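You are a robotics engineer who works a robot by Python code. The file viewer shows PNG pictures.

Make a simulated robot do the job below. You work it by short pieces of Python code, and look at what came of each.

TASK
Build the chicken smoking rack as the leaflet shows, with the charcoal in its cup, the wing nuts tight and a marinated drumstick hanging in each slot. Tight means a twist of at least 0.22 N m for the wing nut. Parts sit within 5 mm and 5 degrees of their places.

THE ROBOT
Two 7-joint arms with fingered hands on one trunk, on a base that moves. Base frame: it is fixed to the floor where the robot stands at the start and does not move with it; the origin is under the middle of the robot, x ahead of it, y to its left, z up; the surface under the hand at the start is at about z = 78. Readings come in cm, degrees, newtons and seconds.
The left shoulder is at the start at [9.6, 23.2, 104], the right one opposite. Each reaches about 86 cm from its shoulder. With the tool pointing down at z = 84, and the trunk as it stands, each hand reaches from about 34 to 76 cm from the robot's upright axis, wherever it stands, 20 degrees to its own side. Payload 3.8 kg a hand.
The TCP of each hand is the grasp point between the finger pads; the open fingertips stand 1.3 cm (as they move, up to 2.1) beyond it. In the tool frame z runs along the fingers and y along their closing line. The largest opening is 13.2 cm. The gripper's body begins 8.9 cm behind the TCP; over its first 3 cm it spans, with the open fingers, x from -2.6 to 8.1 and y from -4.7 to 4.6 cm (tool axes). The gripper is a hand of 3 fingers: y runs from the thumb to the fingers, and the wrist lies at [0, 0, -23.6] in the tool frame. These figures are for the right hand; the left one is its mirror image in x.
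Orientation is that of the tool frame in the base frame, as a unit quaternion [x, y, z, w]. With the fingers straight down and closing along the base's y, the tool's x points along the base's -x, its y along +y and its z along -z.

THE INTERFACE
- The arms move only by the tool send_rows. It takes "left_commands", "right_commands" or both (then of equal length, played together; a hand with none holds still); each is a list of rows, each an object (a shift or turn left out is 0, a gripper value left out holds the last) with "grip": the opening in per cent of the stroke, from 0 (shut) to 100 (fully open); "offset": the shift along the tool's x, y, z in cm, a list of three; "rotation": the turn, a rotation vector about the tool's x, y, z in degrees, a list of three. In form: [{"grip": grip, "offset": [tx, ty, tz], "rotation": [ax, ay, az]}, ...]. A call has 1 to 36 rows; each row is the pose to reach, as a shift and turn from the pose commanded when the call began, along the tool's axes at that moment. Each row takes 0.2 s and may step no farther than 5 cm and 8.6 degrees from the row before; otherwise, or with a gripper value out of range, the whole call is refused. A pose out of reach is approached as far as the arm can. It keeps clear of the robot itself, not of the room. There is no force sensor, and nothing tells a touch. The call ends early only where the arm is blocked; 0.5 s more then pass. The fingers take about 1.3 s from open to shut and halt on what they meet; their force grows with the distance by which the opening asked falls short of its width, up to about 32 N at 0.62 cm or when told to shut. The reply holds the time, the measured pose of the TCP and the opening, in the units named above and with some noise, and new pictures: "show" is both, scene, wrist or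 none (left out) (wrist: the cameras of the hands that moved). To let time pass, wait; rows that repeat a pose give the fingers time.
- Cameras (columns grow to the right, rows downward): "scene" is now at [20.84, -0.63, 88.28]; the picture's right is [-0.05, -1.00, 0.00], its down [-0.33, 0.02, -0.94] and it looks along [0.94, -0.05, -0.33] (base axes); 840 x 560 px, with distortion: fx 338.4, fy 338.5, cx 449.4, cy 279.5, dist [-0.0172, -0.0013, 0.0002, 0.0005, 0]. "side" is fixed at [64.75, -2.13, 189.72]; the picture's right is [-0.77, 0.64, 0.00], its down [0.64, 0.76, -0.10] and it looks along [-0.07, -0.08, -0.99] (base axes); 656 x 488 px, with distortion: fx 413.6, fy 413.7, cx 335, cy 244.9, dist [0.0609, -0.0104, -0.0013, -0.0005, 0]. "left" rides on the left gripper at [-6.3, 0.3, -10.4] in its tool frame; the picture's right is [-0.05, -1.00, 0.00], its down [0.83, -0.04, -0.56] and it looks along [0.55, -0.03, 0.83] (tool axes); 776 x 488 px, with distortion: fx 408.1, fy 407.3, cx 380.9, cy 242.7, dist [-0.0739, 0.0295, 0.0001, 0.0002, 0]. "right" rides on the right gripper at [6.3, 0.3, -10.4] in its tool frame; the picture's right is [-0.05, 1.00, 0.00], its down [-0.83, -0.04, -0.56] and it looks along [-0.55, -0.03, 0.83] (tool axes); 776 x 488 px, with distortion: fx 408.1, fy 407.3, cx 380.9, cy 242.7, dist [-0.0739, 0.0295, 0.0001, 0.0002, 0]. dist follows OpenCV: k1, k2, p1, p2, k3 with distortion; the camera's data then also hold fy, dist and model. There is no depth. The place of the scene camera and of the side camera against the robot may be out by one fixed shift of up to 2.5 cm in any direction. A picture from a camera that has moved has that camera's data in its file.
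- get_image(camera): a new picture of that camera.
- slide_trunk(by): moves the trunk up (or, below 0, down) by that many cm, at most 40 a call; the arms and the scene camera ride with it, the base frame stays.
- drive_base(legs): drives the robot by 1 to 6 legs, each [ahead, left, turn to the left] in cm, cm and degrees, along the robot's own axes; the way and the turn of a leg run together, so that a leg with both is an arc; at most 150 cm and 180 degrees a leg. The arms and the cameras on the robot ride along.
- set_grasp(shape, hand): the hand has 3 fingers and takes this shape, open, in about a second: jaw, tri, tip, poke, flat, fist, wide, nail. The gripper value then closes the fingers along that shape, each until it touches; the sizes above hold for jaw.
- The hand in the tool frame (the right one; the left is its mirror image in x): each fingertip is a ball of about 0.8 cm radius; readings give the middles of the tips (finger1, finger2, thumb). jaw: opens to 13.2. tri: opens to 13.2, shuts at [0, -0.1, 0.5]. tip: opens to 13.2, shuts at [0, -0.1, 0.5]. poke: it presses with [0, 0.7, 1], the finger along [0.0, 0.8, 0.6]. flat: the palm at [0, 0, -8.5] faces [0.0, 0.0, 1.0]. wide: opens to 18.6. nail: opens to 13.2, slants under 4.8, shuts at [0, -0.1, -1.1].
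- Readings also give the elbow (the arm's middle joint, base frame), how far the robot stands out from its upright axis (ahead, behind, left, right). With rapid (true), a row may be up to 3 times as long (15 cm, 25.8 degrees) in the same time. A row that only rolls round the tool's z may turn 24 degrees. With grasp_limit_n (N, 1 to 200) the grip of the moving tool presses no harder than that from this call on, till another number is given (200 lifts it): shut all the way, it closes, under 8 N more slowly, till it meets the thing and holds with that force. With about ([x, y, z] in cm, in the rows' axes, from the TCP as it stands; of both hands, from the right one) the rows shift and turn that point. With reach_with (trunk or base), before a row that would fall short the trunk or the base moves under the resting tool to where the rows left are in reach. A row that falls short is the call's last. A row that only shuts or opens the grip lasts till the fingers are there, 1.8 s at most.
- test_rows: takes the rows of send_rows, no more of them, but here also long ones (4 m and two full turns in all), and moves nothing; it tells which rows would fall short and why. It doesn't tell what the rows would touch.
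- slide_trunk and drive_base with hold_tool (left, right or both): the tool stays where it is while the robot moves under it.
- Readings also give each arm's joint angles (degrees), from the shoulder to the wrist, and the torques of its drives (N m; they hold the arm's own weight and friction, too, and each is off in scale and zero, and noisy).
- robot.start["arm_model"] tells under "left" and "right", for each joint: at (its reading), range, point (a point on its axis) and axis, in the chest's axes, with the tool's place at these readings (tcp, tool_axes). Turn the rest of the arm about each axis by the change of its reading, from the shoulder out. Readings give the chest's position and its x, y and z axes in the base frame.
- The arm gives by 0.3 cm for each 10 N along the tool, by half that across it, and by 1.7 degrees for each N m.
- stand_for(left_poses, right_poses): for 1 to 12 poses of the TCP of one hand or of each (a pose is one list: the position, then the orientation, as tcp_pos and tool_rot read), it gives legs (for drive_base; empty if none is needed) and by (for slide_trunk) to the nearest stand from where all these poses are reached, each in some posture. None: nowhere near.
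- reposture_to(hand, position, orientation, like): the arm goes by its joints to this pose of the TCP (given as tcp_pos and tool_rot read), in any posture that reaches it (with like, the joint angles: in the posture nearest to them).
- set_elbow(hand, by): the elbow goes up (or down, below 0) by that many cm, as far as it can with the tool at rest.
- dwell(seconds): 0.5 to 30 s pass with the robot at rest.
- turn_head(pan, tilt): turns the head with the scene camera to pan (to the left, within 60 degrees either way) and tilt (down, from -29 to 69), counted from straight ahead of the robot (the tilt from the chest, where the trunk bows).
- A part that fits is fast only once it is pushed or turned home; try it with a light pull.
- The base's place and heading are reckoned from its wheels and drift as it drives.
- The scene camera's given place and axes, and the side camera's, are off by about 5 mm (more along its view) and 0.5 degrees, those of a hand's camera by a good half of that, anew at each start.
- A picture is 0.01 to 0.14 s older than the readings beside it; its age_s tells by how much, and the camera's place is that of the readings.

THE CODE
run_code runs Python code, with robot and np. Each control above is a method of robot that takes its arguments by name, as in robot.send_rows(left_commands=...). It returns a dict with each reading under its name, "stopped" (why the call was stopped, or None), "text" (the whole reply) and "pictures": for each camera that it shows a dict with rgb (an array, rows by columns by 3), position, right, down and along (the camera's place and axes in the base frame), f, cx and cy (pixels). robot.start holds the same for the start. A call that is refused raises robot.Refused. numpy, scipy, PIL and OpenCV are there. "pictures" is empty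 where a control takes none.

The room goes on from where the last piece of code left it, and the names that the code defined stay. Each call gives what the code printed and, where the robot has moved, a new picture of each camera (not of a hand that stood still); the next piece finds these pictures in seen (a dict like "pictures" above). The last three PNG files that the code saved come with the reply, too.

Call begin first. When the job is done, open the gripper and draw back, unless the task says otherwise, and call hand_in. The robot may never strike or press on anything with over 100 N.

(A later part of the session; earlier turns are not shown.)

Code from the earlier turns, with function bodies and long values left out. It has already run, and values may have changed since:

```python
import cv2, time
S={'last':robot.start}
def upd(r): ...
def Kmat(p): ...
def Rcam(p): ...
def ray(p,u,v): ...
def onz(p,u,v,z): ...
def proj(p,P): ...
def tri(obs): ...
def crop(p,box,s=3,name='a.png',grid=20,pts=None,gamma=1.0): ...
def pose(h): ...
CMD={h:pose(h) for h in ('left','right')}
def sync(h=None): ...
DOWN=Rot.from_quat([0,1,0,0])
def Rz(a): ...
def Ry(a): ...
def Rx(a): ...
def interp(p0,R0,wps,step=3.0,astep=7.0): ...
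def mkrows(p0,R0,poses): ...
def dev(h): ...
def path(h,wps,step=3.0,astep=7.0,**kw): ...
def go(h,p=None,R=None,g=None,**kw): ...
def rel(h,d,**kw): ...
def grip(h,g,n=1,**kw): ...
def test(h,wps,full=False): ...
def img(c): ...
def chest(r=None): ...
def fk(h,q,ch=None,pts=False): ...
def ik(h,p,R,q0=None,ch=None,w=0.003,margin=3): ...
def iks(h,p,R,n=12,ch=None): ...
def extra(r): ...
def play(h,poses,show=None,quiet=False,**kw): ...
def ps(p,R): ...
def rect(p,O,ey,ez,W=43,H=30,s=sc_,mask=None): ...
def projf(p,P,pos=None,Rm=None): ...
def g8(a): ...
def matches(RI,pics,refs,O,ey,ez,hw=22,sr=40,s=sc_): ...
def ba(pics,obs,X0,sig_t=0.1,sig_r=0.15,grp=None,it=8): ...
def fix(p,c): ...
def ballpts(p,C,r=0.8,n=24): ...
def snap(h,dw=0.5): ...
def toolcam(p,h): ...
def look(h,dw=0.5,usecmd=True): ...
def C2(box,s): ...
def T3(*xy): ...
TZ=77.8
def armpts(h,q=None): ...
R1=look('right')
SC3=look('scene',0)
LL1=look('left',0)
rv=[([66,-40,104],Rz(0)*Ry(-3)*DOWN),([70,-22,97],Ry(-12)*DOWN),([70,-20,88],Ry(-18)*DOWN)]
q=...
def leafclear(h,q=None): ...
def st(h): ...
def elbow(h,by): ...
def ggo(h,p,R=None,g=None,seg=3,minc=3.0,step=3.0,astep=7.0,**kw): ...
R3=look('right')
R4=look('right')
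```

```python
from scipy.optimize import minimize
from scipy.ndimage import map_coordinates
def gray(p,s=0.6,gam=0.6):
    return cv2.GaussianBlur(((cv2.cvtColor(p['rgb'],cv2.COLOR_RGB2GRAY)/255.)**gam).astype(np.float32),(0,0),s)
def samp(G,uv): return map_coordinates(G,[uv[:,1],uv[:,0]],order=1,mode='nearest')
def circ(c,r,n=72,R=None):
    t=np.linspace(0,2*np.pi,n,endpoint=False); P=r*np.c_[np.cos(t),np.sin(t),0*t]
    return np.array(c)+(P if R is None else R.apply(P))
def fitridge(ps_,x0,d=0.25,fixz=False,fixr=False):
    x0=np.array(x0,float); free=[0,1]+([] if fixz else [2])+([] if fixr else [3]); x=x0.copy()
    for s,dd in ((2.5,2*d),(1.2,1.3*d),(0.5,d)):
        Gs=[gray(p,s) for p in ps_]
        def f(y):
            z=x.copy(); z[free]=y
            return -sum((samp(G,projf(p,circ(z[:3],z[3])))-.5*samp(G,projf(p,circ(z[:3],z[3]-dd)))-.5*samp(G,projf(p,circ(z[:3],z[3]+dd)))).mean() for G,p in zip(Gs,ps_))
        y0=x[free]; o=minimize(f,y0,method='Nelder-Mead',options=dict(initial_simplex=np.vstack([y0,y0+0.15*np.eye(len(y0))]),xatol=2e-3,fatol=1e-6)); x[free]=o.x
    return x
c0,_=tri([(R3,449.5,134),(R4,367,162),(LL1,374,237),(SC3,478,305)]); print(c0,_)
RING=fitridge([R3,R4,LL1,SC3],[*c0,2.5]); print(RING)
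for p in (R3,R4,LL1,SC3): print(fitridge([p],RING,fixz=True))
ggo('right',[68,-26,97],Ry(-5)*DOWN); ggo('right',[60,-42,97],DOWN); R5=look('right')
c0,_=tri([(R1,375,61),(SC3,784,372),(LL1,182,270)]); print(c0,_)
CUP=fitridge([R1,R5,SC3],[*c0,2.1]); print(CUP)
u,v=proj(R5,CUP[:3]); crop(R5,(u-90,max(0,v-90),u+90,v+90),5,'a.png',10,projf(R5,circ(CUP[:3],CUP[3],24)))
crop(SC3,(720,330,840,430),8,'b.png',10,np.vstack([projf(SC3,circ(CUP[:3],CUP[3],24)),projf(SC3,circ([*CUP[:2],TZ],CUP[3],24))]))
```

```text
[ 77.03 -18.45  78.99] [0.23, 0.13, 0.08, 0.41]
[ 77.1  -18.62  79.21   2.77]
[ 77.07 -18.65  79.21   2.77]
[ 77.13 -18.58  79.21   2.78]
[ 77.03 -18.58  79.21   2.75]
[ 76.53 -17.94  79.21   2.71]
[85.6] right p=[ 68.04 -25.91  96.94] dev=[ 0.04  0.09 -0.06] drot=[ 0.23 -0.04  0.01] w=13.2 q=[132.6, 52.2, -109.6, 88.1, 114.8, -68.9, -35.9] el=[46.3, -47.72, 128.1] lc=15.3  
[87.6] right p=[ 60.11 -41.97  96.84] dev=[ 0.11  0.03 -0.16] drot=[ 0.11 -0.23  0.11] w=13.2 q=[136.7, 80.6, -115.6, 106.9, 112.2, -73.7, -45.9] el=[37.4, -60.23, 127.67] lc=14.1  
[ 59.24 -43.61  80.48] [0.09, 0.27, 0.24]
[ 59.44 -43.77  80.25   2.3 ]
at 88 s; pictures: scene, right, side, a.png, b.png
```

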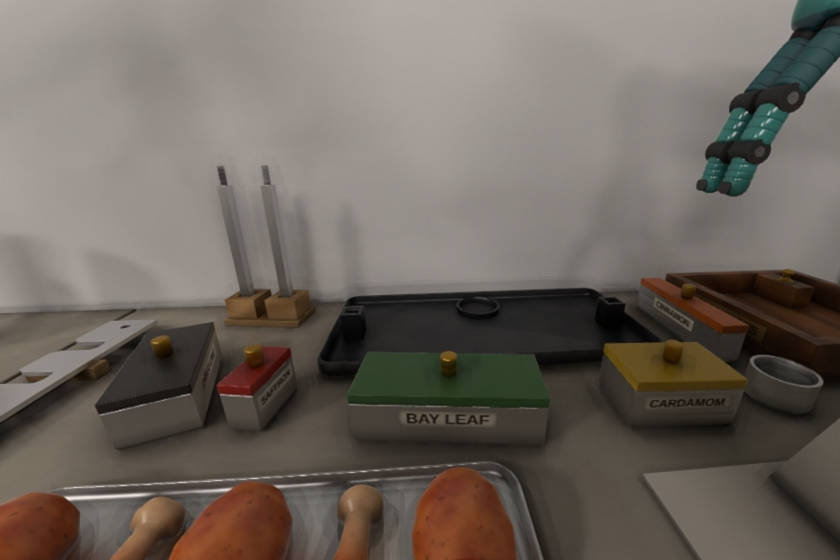

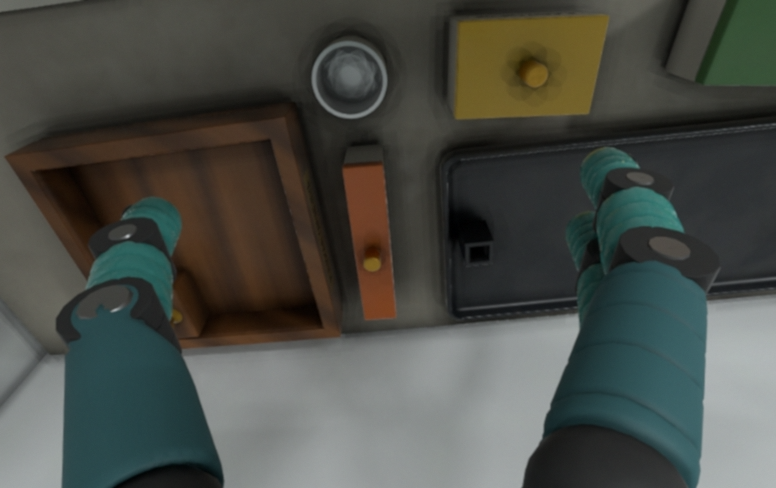

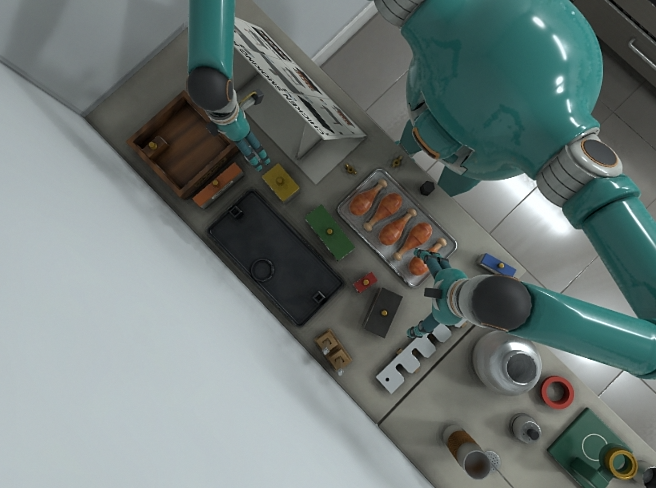

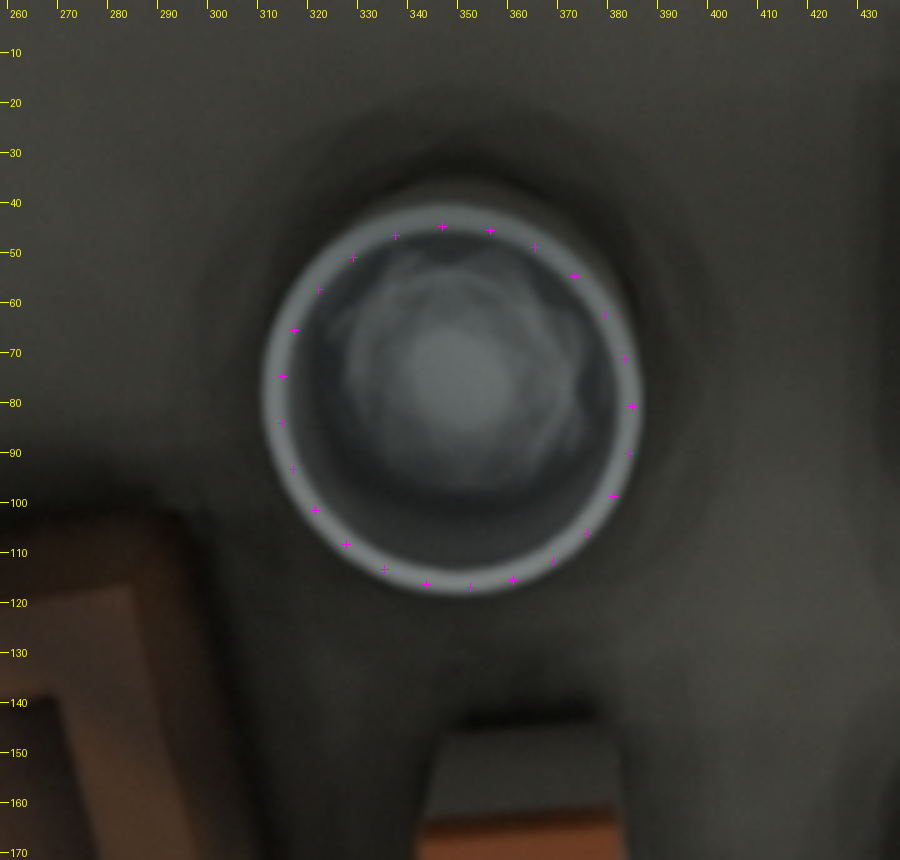

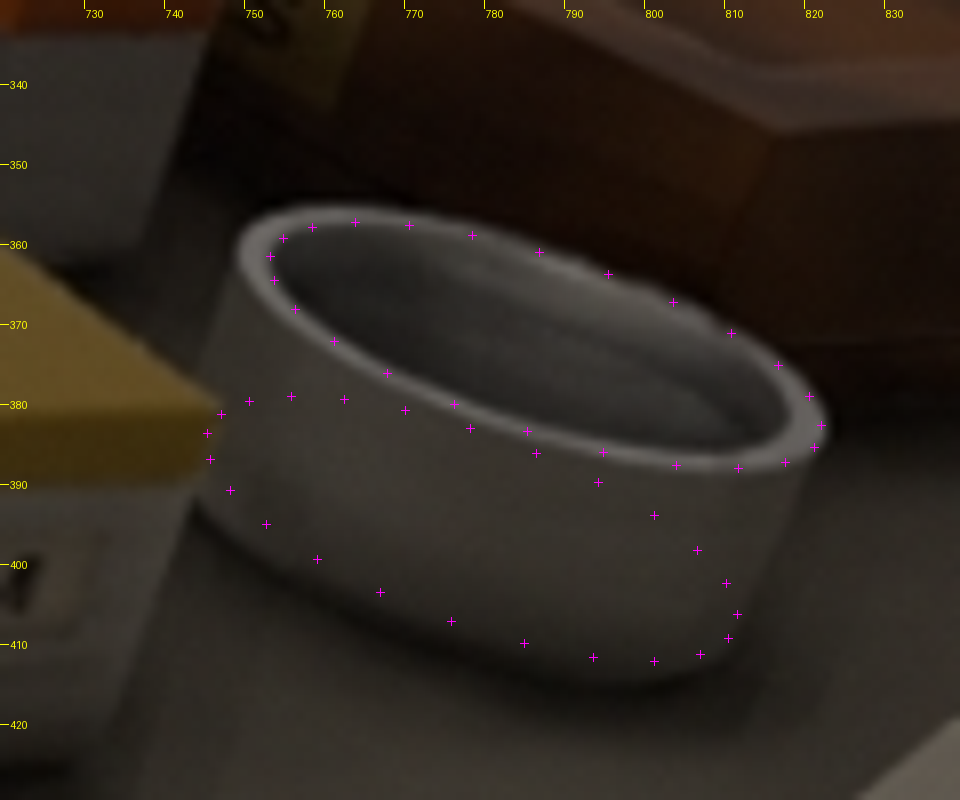

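```python
CUP=fitridge([R5],[59.3,-43.7,80.5,2.3],fixz=True); print(CUP, fitridge([R1],CUP,fixz=True), fitridge([R1,R5],CUP))
TIPS={}
for g in (37,55):
    r=grip('right',g,quiet=True); r=upd(robot.dwell(seconds=.5)); print(g,r['right_grip_width'],r['right_fingertips'])
for tilt in (0,6,10):
    for p,yaw in (([59.4,-43.7,80.8],-20),([77.1,-18.6,81.5],0),([77.1,-18.6,85],0)):
        q,e=ik('right',p,Rz(yaw)*Ry(-tilt)*DOWN); print(tilt,p,q,round(e,2),leafclear('right',q))
```

```text
[ 59.3  -43.8   80.5    2.29] [ 59.37 -43.76  80.5    2.29] [ 59.15 -43.72  81.16   2.25]
37 4.8 [[1.19, 3.2, 0.56], [-1.2, 3.23, 0.58], [0.02, -3.31, 0.34]]
55 7.32 [[1.16, 4.38, 0.59], [-1.22, 4.44, 0.67], [0.01, -4.49, 0.33]]
0 [59.4, -43.7, 80.8] [ 119.83   74.82 -122.56  106.82   99.99  -52.81  -22.17] 0.0 3.2
0 [77.1, -18.6, 81.5] [ 111.68   18.   -107.09   30.96  119.36  -73.89  -57.98] 0.02 1.0
0 [77.1, -18.6, 85] [ 115.16   20.51 -106.72   34.51  119.99  -75.97  -56.6 ] 0.01 3.1
6 [59.4, -43.7, 80.8] [ 119.35   76.71 -121.66  112.49   88.44  -51.58  -12.31] 0.0 2.0
6 [77.1, -18.6, 81.5] [ 114.56   24.72 -109.3    48.    114.19  -64.    -47.61] 0.01 3.3
6 [77.1, -18.6, 85] [ 117.87   26.68 -108.71   50.2   115.18  -66.51  -47.22] 0.01 5.2
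10 [59.4, -43.7, 80.8] [ 117.85   77.97 -119.92  116.05   80.25  -52.16   -5.7 ] 0.0 1.0
10 [77.1, -18.6, 81.5] [ 116.06   27.4  -110.85   55.81  109.86  -58.71  -41.32] 0.0 4.3
10 [77.1, -18.6, 85] [ 119.35   29.31 -110.12   57.78  111.1   -61.32  -41.37] 0.0 6.1
at 92 s; pictures: scene, right, side
```

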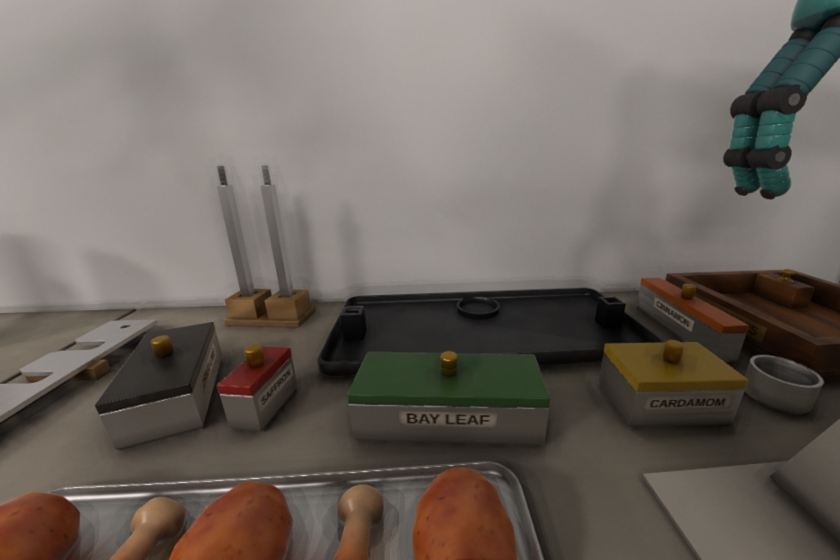

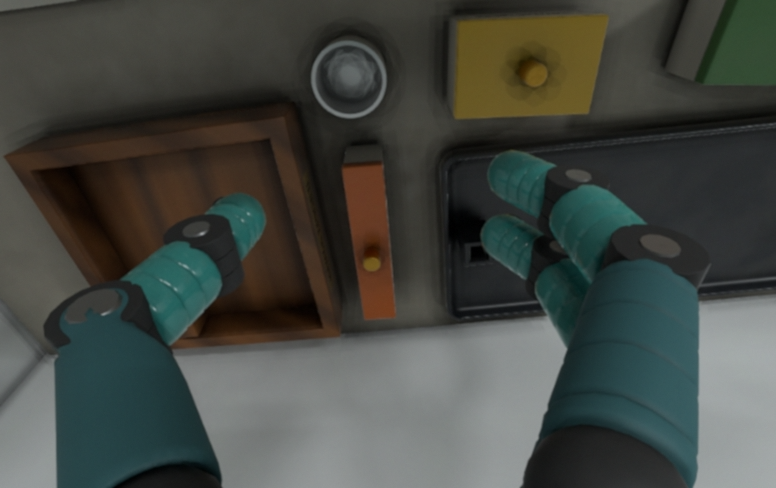

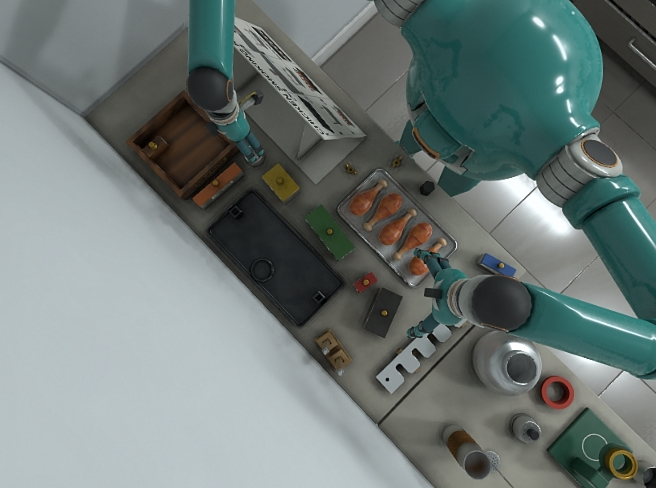

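```python
elbow('right',8)
Rc=Rz(-28)*Ry(-7)*DOWN
ggo('right',[59.3,-43.75,87],Rc,52,seg=2,step=2)
R6=look('right')
CUP=fitridge([R1,R5,R6],[59.3,-43.75,80.5,2.3]); print(CUP, fitridge([R6],[59.3,-43.75,80.5,2.3],fixz=True))
```

```text
[93.5] right p=[ 60.15 -41.94  96.83] dev=[ 0.15  0.06 -0.17] drot=[ 0.11 -0.11  0.11] w=7.32 q=[156.3, 70.0, -145.7, 105.8, 126.3, -59.1, -54.7] el=[37.03, -55.23, 134.45] lc=15.7  
[96.2] right p=[ 59.34 -43.71  87.05] dev=[0.04 0.04 0.05] drot=[ 0.01 -0.33 -0.06] w=6.84 q=[139.6, 76.2, -136.6, 115.3, 97.6, -51.1, -7.2] el=[39.04, -58.75, 127.87] lc=6.2  
[ 59.23 -43.75  80.78   2.27] [ 59.31 -43.81  80.5    2.33]
at 97 s; pictures: scene, right, side
```

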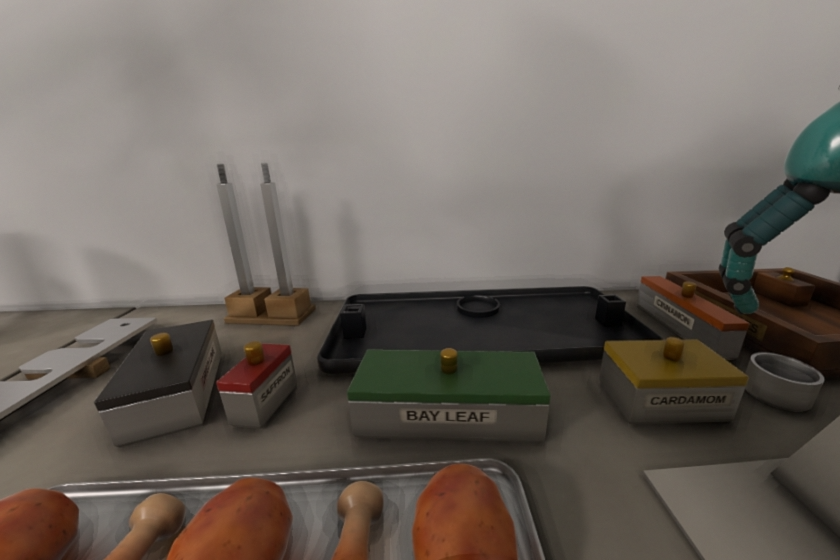

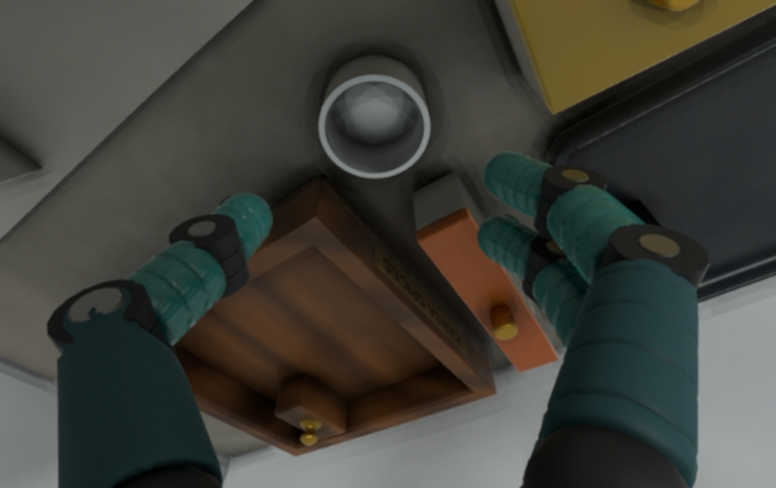

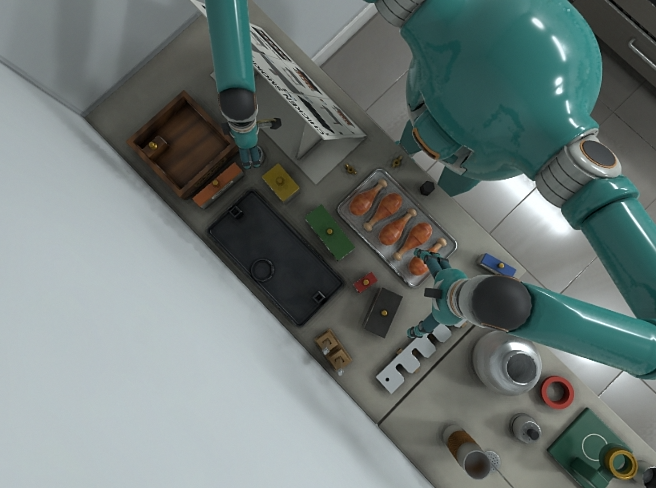

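```python
ggo('right',[59.2,-43.72,83.5],seg=2,step=2)
elbow('right',6)
ggo('right',[59.2,-43.72,80.55],seg=2,step=1.5,minc=2)
r=grip('right',0,grasp_limit_n=10); print(r['right_fingertips'])
G1=look('right')
```

```text
[97.6] right p=[ 59.21 -43.65  83.49] dev=[ 0.01  0.07 -0.01] drot=[ 0.04 -0.22 -0.06] w=6.84 q=[127.0, 76.0, -128.0, 114.3, 90.4, -51.2, -3.3] el=[40.04, -59.58, 124.96] lc=3.8  
[98.7] right p=[ 59.25 -43.7   83.55] dev=[0.05 0.02 0.05] drot=[0.09 0.01 0.07] w=6.84 q=[139.2, 68.6, -145.5, 113.8, 98.0, -40.2, -5.2] el=[41.37, -56.23, 128.73] lc=4.6  {'right hand out of reach, approached as far as the arm can': 'row 1'}
[99.6] right p=[ 59.23 -43.59  80.76] dev=[0.03 0.13 0.21] drot=[ 0.07 -0.11 -0.07] w=6.85 q=[129.5, 69.6, -138.0, 112.4, 91.1, -41.9, -1.3] el=[42.16, -57.02, 125.8] lc=3.0  
[101.3] right p=[ 59.19 -43.59  80.68] dev=[-0.01  0.13  0.13] drot=[-0.04 -0.08 -0.07] w=4.09 q=[129.4, 69.6, -138.0, 112.4, 90.9, -41.7, -1.3] el=[41.98, -56.96, 125.64] lc=2.7  
[[1.26, 2.95, 0.5], [-1.2, 2.9, 0.48], [0.02, -2.75, 0.47]]
at 102 s; pictures: scene, right, side
```

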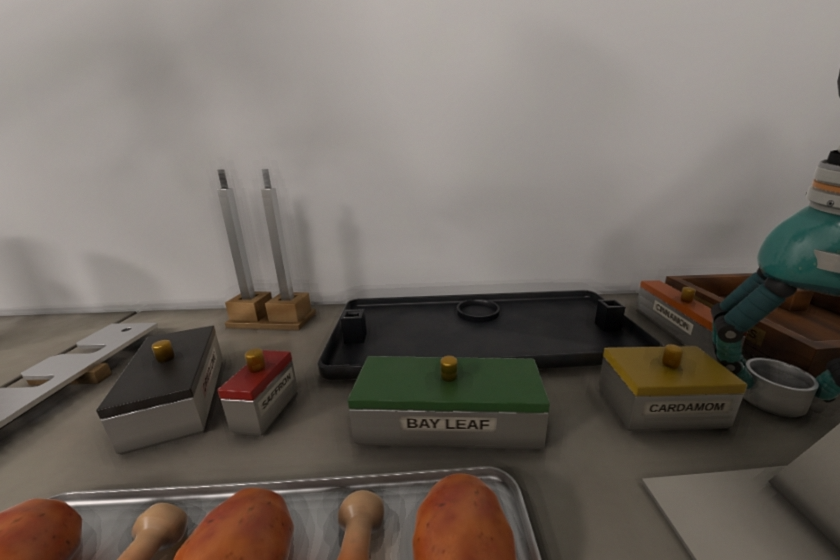

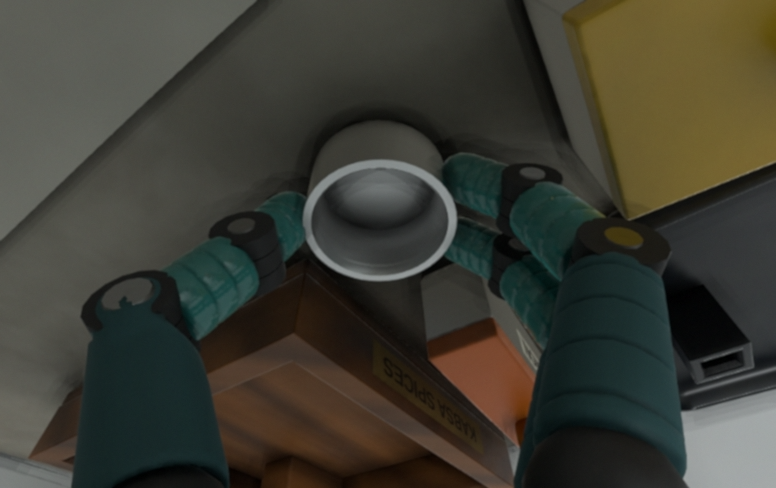

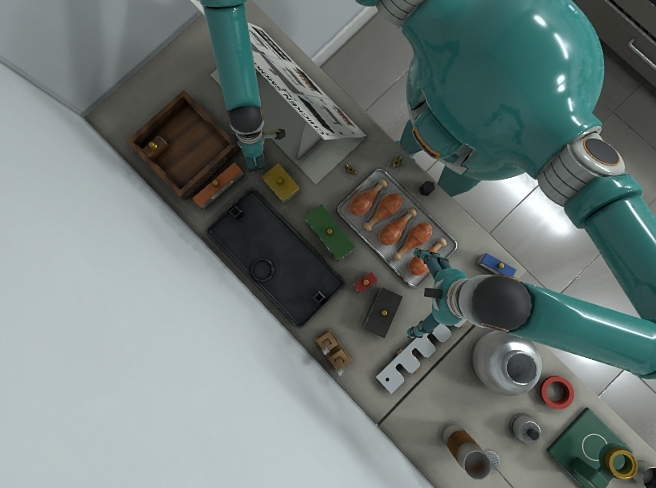

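```python
def wtool(p):  # picture's camera put exactly on the fused tool pose
    return p
cw=fitridge([G1],[59.2,-43.7,80.75,2.27],fixr=True); T,R=G1['tool']; print('cup',cw,'in tool',R.inv().apply(cw[:3]-T))
ggo('right',[59.6,-43.6,84],step=1.2,minc=2)
ggo('right',[62,-42,92],step=2,minc=2)
G2=look('right'); T,R=G2['tool']
cw=fitridge([G2],[*(T+np.array([0,0,.1])),2.27],fixr=True); print('in tool',R.inv().apply(cw[:3]-T), S['last']['right_grip_width'])
Rp=Rz(5)*Ry(-7)*DOWN
ggo('right',[71,-27,92],Rz(-8)*Ry(-7)*DOWN,step=2.5)
elbow('right',6)
ggo('right',[77.0,-18.6,86],Rp,step=2.5)
G3=look('right'); T,R=G3['tool']
cw=fitridge([G3],[*(T+np.array([0,0,.1])),2.27],fixr=True); print(cw,'in tool',R.inv().apply(cw[:3]-T))
crop(G3,(240,60,520,320),4,'a.png',10,np.vstack([projf(G3,circ(RING[:3],RING[3],36)),projf(G3,circ(cw[:3],cw[3],24))]),gamma=.6)
```

```text
cup [ 59.34 -43.56  80.84   2.27] in tool [-0.08  0.12 -0.32]
[102.9] right p=[ 59.5  -43.4   83.92] dev=[-0.1   0.2  -0.08] drot=[ 0.09  0.   -0.07] w=4.09 q=[131.2, 74.4, -132.1, 113.7, 93.4, -49.5, -4.5] el=[40.28, -58.72, 125.85] lc=4.4  
[104.7] right p=[ 62.02 -41.9   91.92] dev=[ 0.02  0.1  -0.08] drot=[ 0.09  0.   -0.07] w=4.11 q=[134.1, 77.3, -120.5, 109.7, 101.7, -63.5, -10.9] el=[39.15, -59.08, 127.2] lc=10.8  
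in tool [-0.16  0.15 -0.2 ] 4.11
[107.8] right p=[ 71.01 -26.85  92.02] dev=[0.01 0.15 0.02] drot=[ 0.01 -0.01  0.3 ] w=4.11 q=[125.4, 49.7, -108.3, 83.2, 108.6, -66.1, -29.1] el=[48.19, -46.84, 124.63] lc=12.2  
[109.1] right p=[ 71.05 -26.83  92.03] dev=[0.05 0.17 0.03] drot=[ 0.12 -0.13  0.2 ] w=4.11 q=[141.9, 40.6, -136.8, 83.2, 133.9, -50.1, -40.2] el=[46.85, -40.83, 130.94] lc=16.2  
[111.4] right p=[ 76.92 -18.49  85.93] dev=[-0.08  0.11 -0.07] drot=[0.14 0.12 0.06] w=4.11 q=[123.2, 25.9, -120.2, 52.7, 126.7, -60.6, -54.2] el=[50.8, -34.79, 119.47] lc=7.4  
[ 77.02 -18.36  86.13   2.27] in tool [-0.12  0.15 -0.12]
at 112 s; pictures: scene, right, side, a.png
```

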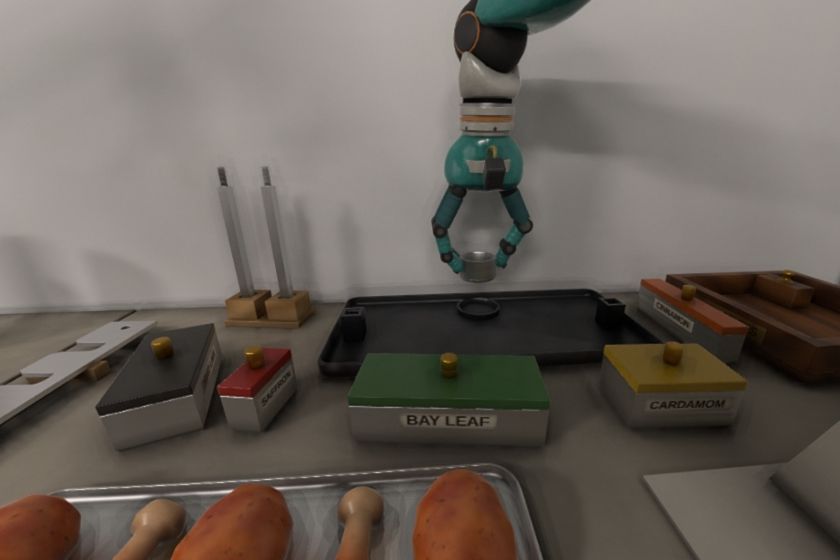

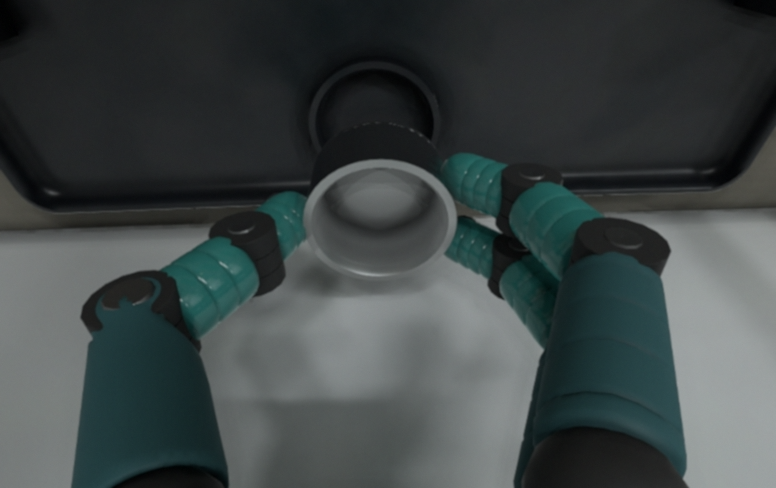

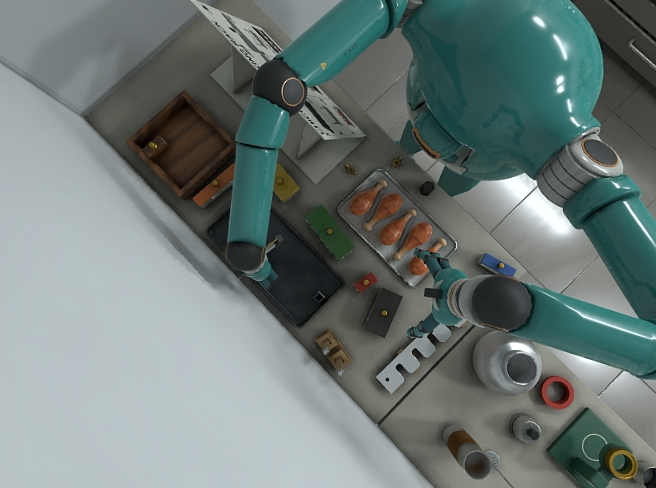

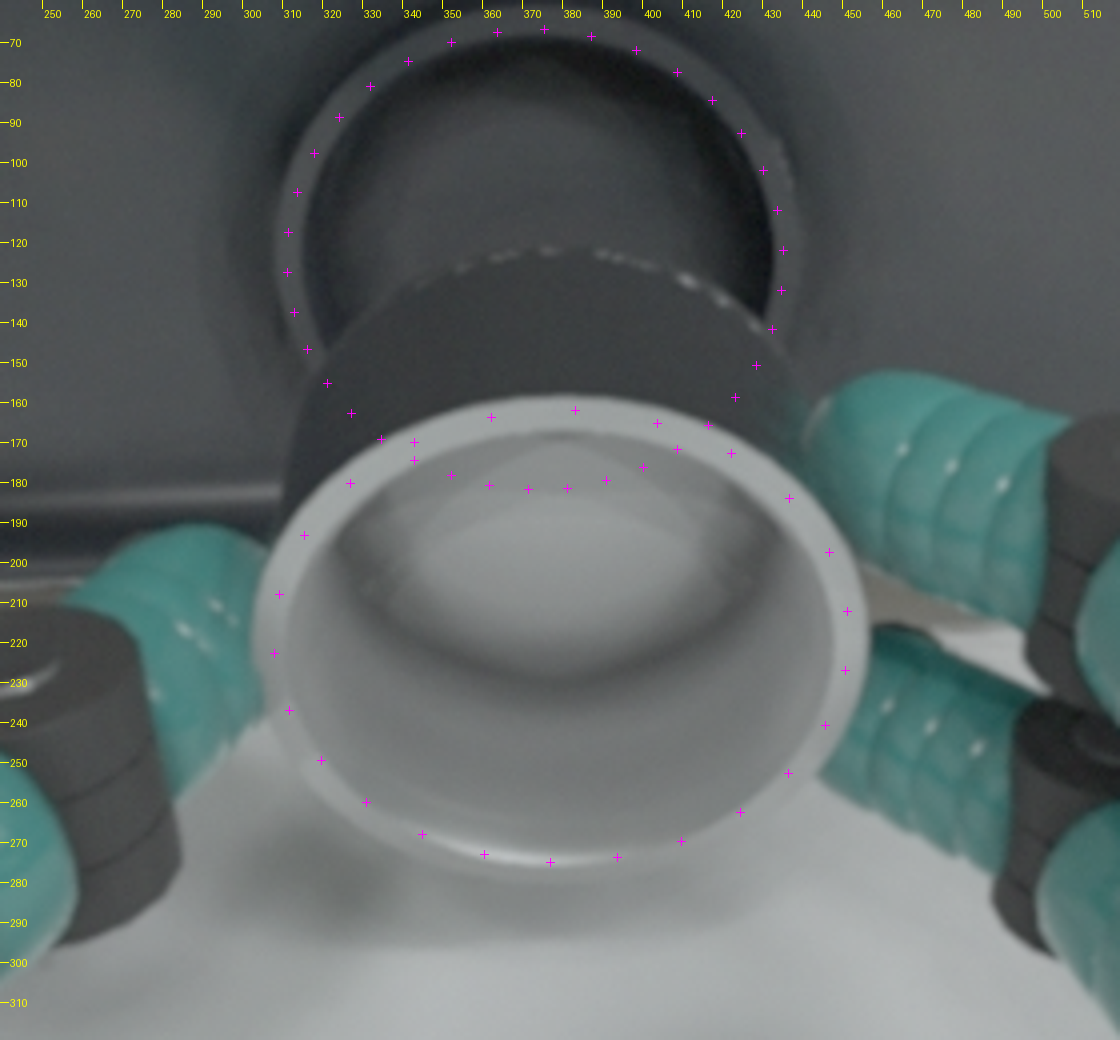

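```python
elbow('right',3)
ggo('right',[77.05,-18.84,82.8],step=1.2)
G4=look('right'); T,R=G4['tool']; cw=T+R.apply([-0.09,0.13,-0.28]); print('cup',cw)
crop(G4,(240,60,520,320),4,'a.png',10,np.vstack([projf(G4,circ(RING[:3],RING[3],36)),projf(G4,circ(cw-[0,0,3.0],2.43,24))]),gamma=.6)
s=look('scene',0); crop(s,(430,240,530,330),10,'b.png',10,gamma=.6)
```

```text
[113.2] right p=[ 77.06 -18.51  85.88] dev=[ 0.06  0.09 -0.12] drot=[ 0.05 -0.23  0.06] w=4.11 q=[131.5, 19.2, -143.4, 53.3, 154.2, -52.9, -64.4] el=[49.74, -30.64, 122.1] lc=9.6  
[114.3] right p=[ 77.08 -18.91  82.83] dev=[ 0.03 -0.07  0.03] drot=[ 0.05 -0.23  0.06] w=4.11 q=[127.1, 19.4, -140.2, 51.8, 148.9, -51.6, -62.5] el=[50.3, -31.19, 119.94] lc=7.6  
cup [ 77.12 -18.73  83.05]
at 115 s; pictures: scene, right, side, a.png, b.png
```

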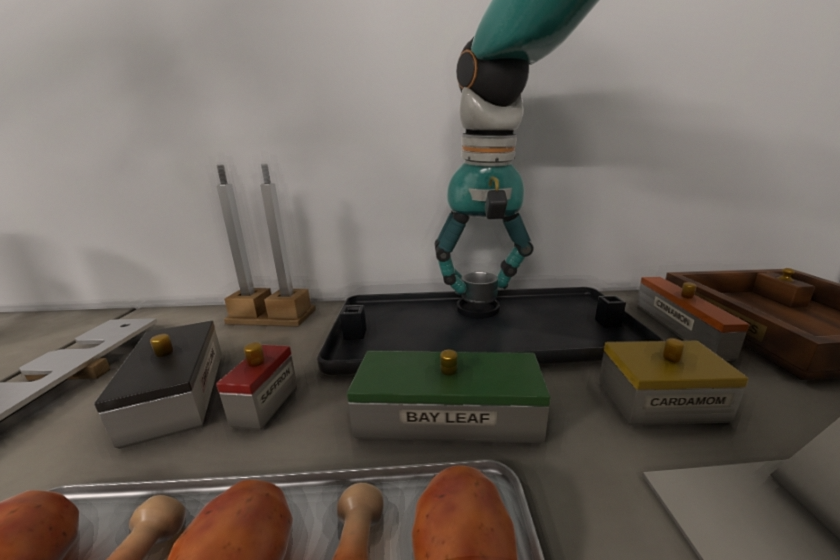

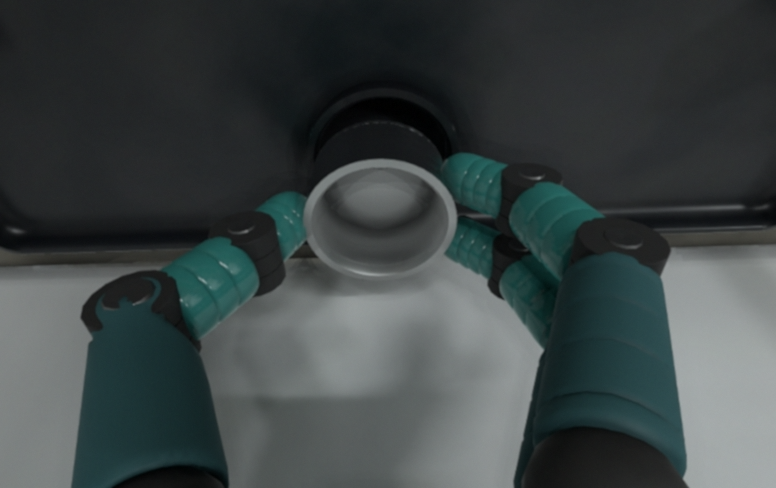

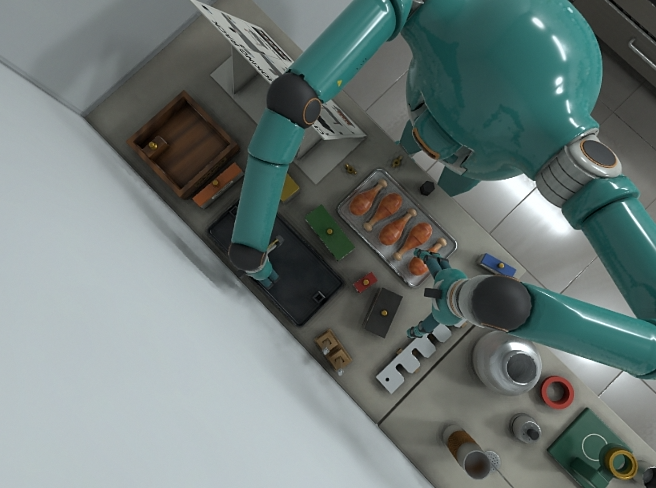

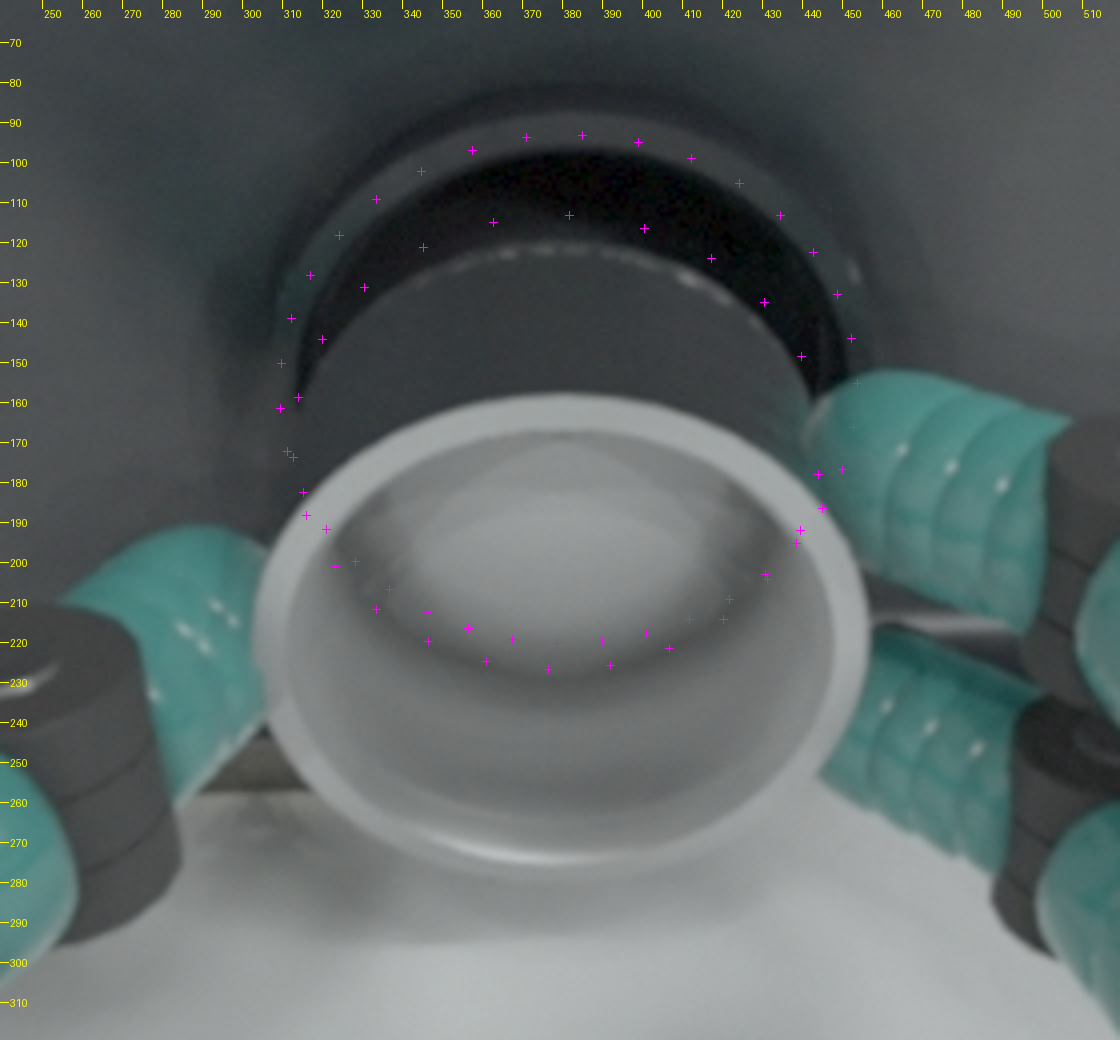

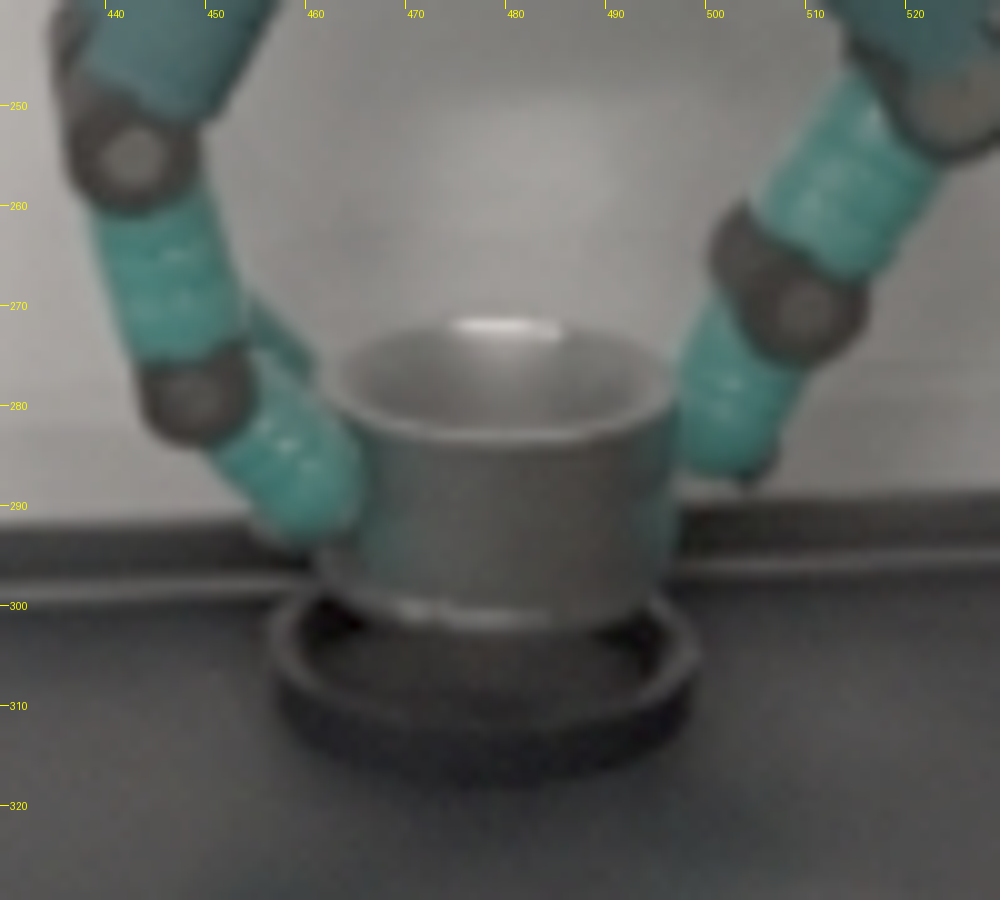

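```python
for z in (82.2,81.6,81.2,80.9):
    go('right',[77.02,-18.72,z],step=0.5)
G5=look('right'); T,R=G5['tool']; cw=T+R.apply([-0.09,0.13,-0.28]); print('cup',cw)
crop(G5,(240,60,520,320),4,'a.png',10,np.vstack([projf(G5,circ(RING[:3],RING[3],36))]),gamma=.6)
s=look('scene',0); crop(s,(430,240,530,330),10,'b.png',10,gamma=.6)
```

```text
[115.6] right p=[ 76.95 -18.77  82.24] dev=[-0.07 -0.05  0.04] drot=[ 0.04 -0.12  0.06] w=4.11 q=[125.2, 19.8, -137.3, 51.1, 145.1, -52.1, -61.0] el=[50.66, -31.79, 118.96] lc=7.0  
[116.4] right p=[ 77.04 -18.66  81.78] dev=[0.02 0.06 0.18] drot=[ 0.05 -0.23  0.06] w=4.11 q=[123.6, 20.1, -135.0, 50.4, 142.2, -52.5, -60.0] el=[50.94, -31.96, 118.43] lc=6.7  
[116.9] right p=[ 77.06 -18.64  81.37] dev=[0.04 0.08 0.17] drot=[ 0.05 -0.23  0.06] w=4.11 q=[122.5, 20.7, -132.4, 50.3, 138.7, -53.1, -58.7] el=[50.99, -32.39, 118.13] lc=6.2  
[117.5] right p=[ 77.04 -18.71  81.04] dev=[0.02 0.01 0.14] drot=[ 0.15 -0.11  0.06] w=4.11 q=[121.6, 21.3, -130.3, 50.3, 136.1, -53.5, -57.8] el=[51.15, -32.78, 117.61] lc=5.9  
cup [ 77.03 -18.57  81.27]
at 118 s; pictures: scene, right, side, a.png, b.png
```

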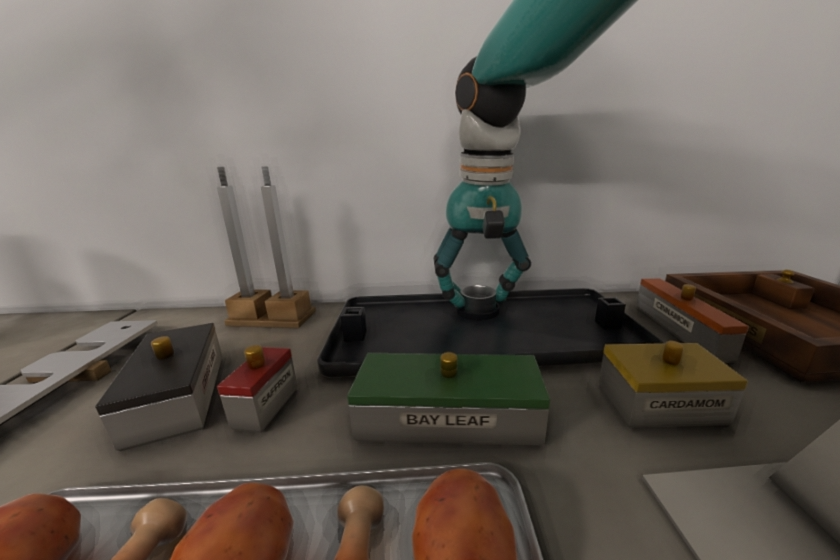

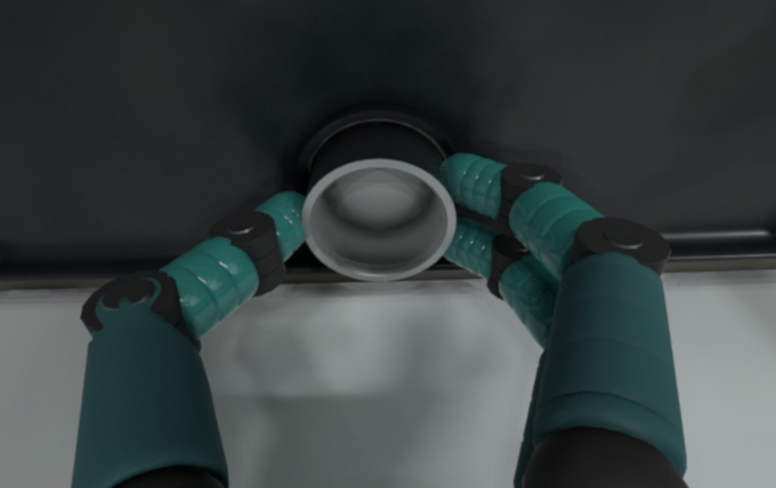

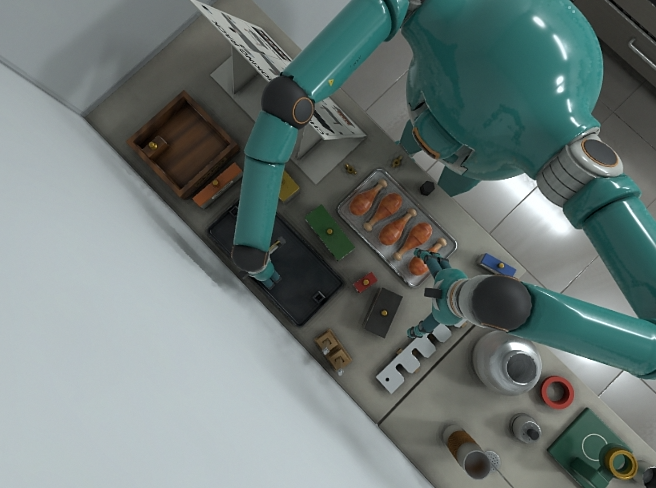

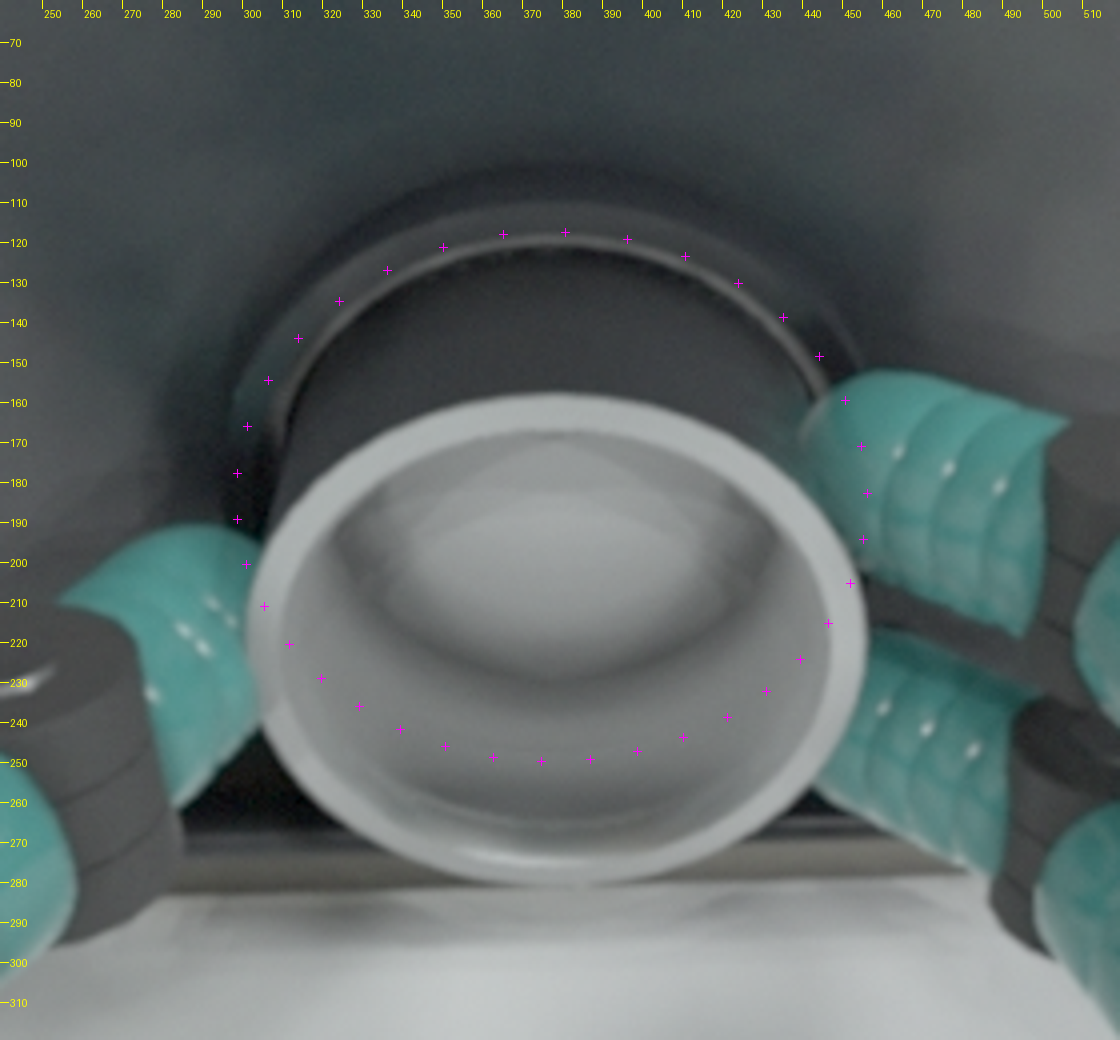

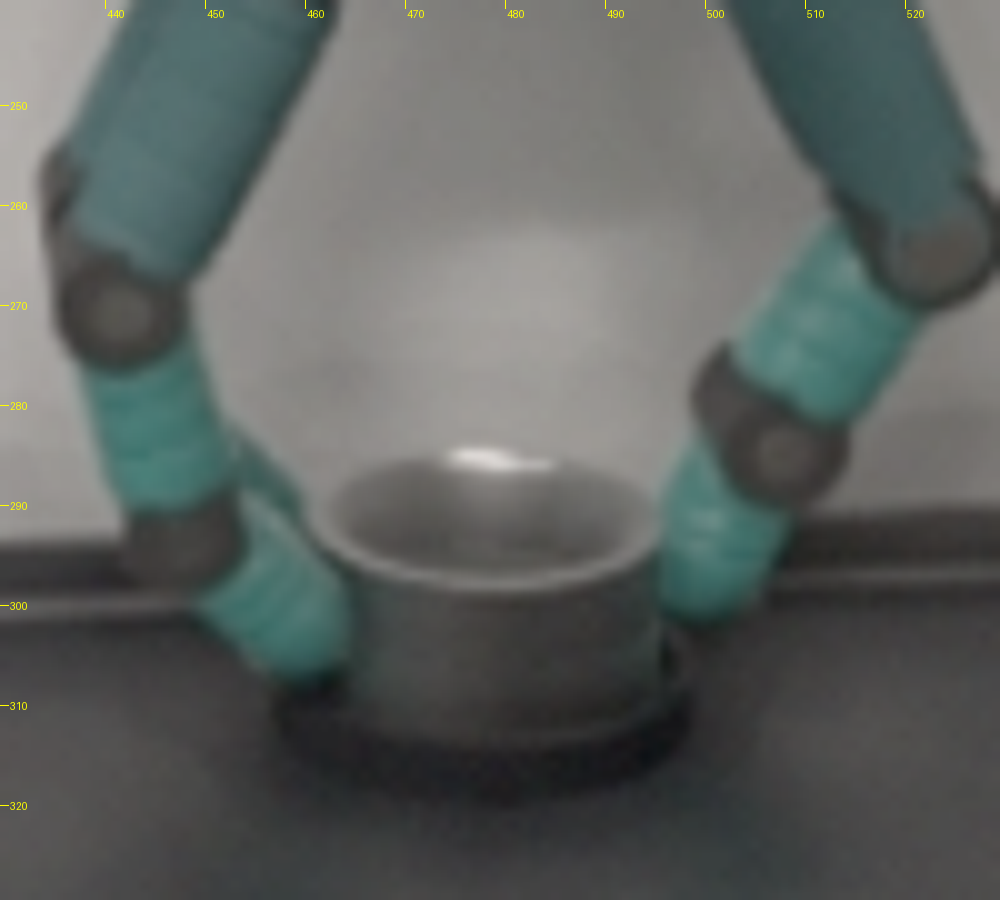

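```python
go('right',[77.02,-18.72,80.78],step=0.5)
grip('right',48)
ggo('right',[76,-18.7,88],step=2)
G6=look('right'); CUP2=fitridge([G6],[77.05,-18.6,81.2,2.27],fixr=True); print(CUP2)
ggo('right',[68,-22,100],Ry(-12)*DOWN,step=3)
G7=look('right'); print(fitridge([G6,G7,look('left',0)],CUP2))
crop(G6,(240,40,520,300),4,'a.png',10,gamma=.6)
```

```text
[118.3] right p=[ 76.93 -18.73  80.92] dev=[-0.09 -0.01  0.14] drot=[ 0.05 -0.23  0.06] w=4.07 q=[121.5, 21.2, -130.2, 50.0, 136.1, -53.7, -57.8] el=[51.15, -32.78, 117.61] lc=5.8  
[119.6] right p=[ 77.1  -18.64  80.91] dev=[0.08 0.08 0.13] drot=[ 0.05 -0.23  0.06] w=6.19 q=[121.4, 21.1, -130.3, 50.0, 136.0, -53.6, -57.8] el=[50.97, -32.66, 117.3] lc=5.7  
[121.3] right p=[ 76.04 -18.74  87.97] dev=[ 0.04 -0.04 -0.03] drot=[ 0.05 -0.23  0.06] w=6.27 q=[127.4, 28.5, -121.8, 58.5, 127.9, -59.9, -52.3] el=[50.55, -35.44, 121.64] lc=9.4  
[ 76.99 -18.61  81.35   2.27]
[124.4] right p=[ 67.99 -21.97  99.97] dev=[-0.01  0.03 -0.03] drot=[ 0.11 -0.29  0.01] w=6.28 q=[147.4, 46.1, -123.0, 91.8, 121.2, -58.2, -32.0] el=[44.43, -42.87, 133.56] lc=18.6  
[ 77.09 -18.61  81.25   2.28]
at 125 s; pictures: scene, right, side, a.png
```

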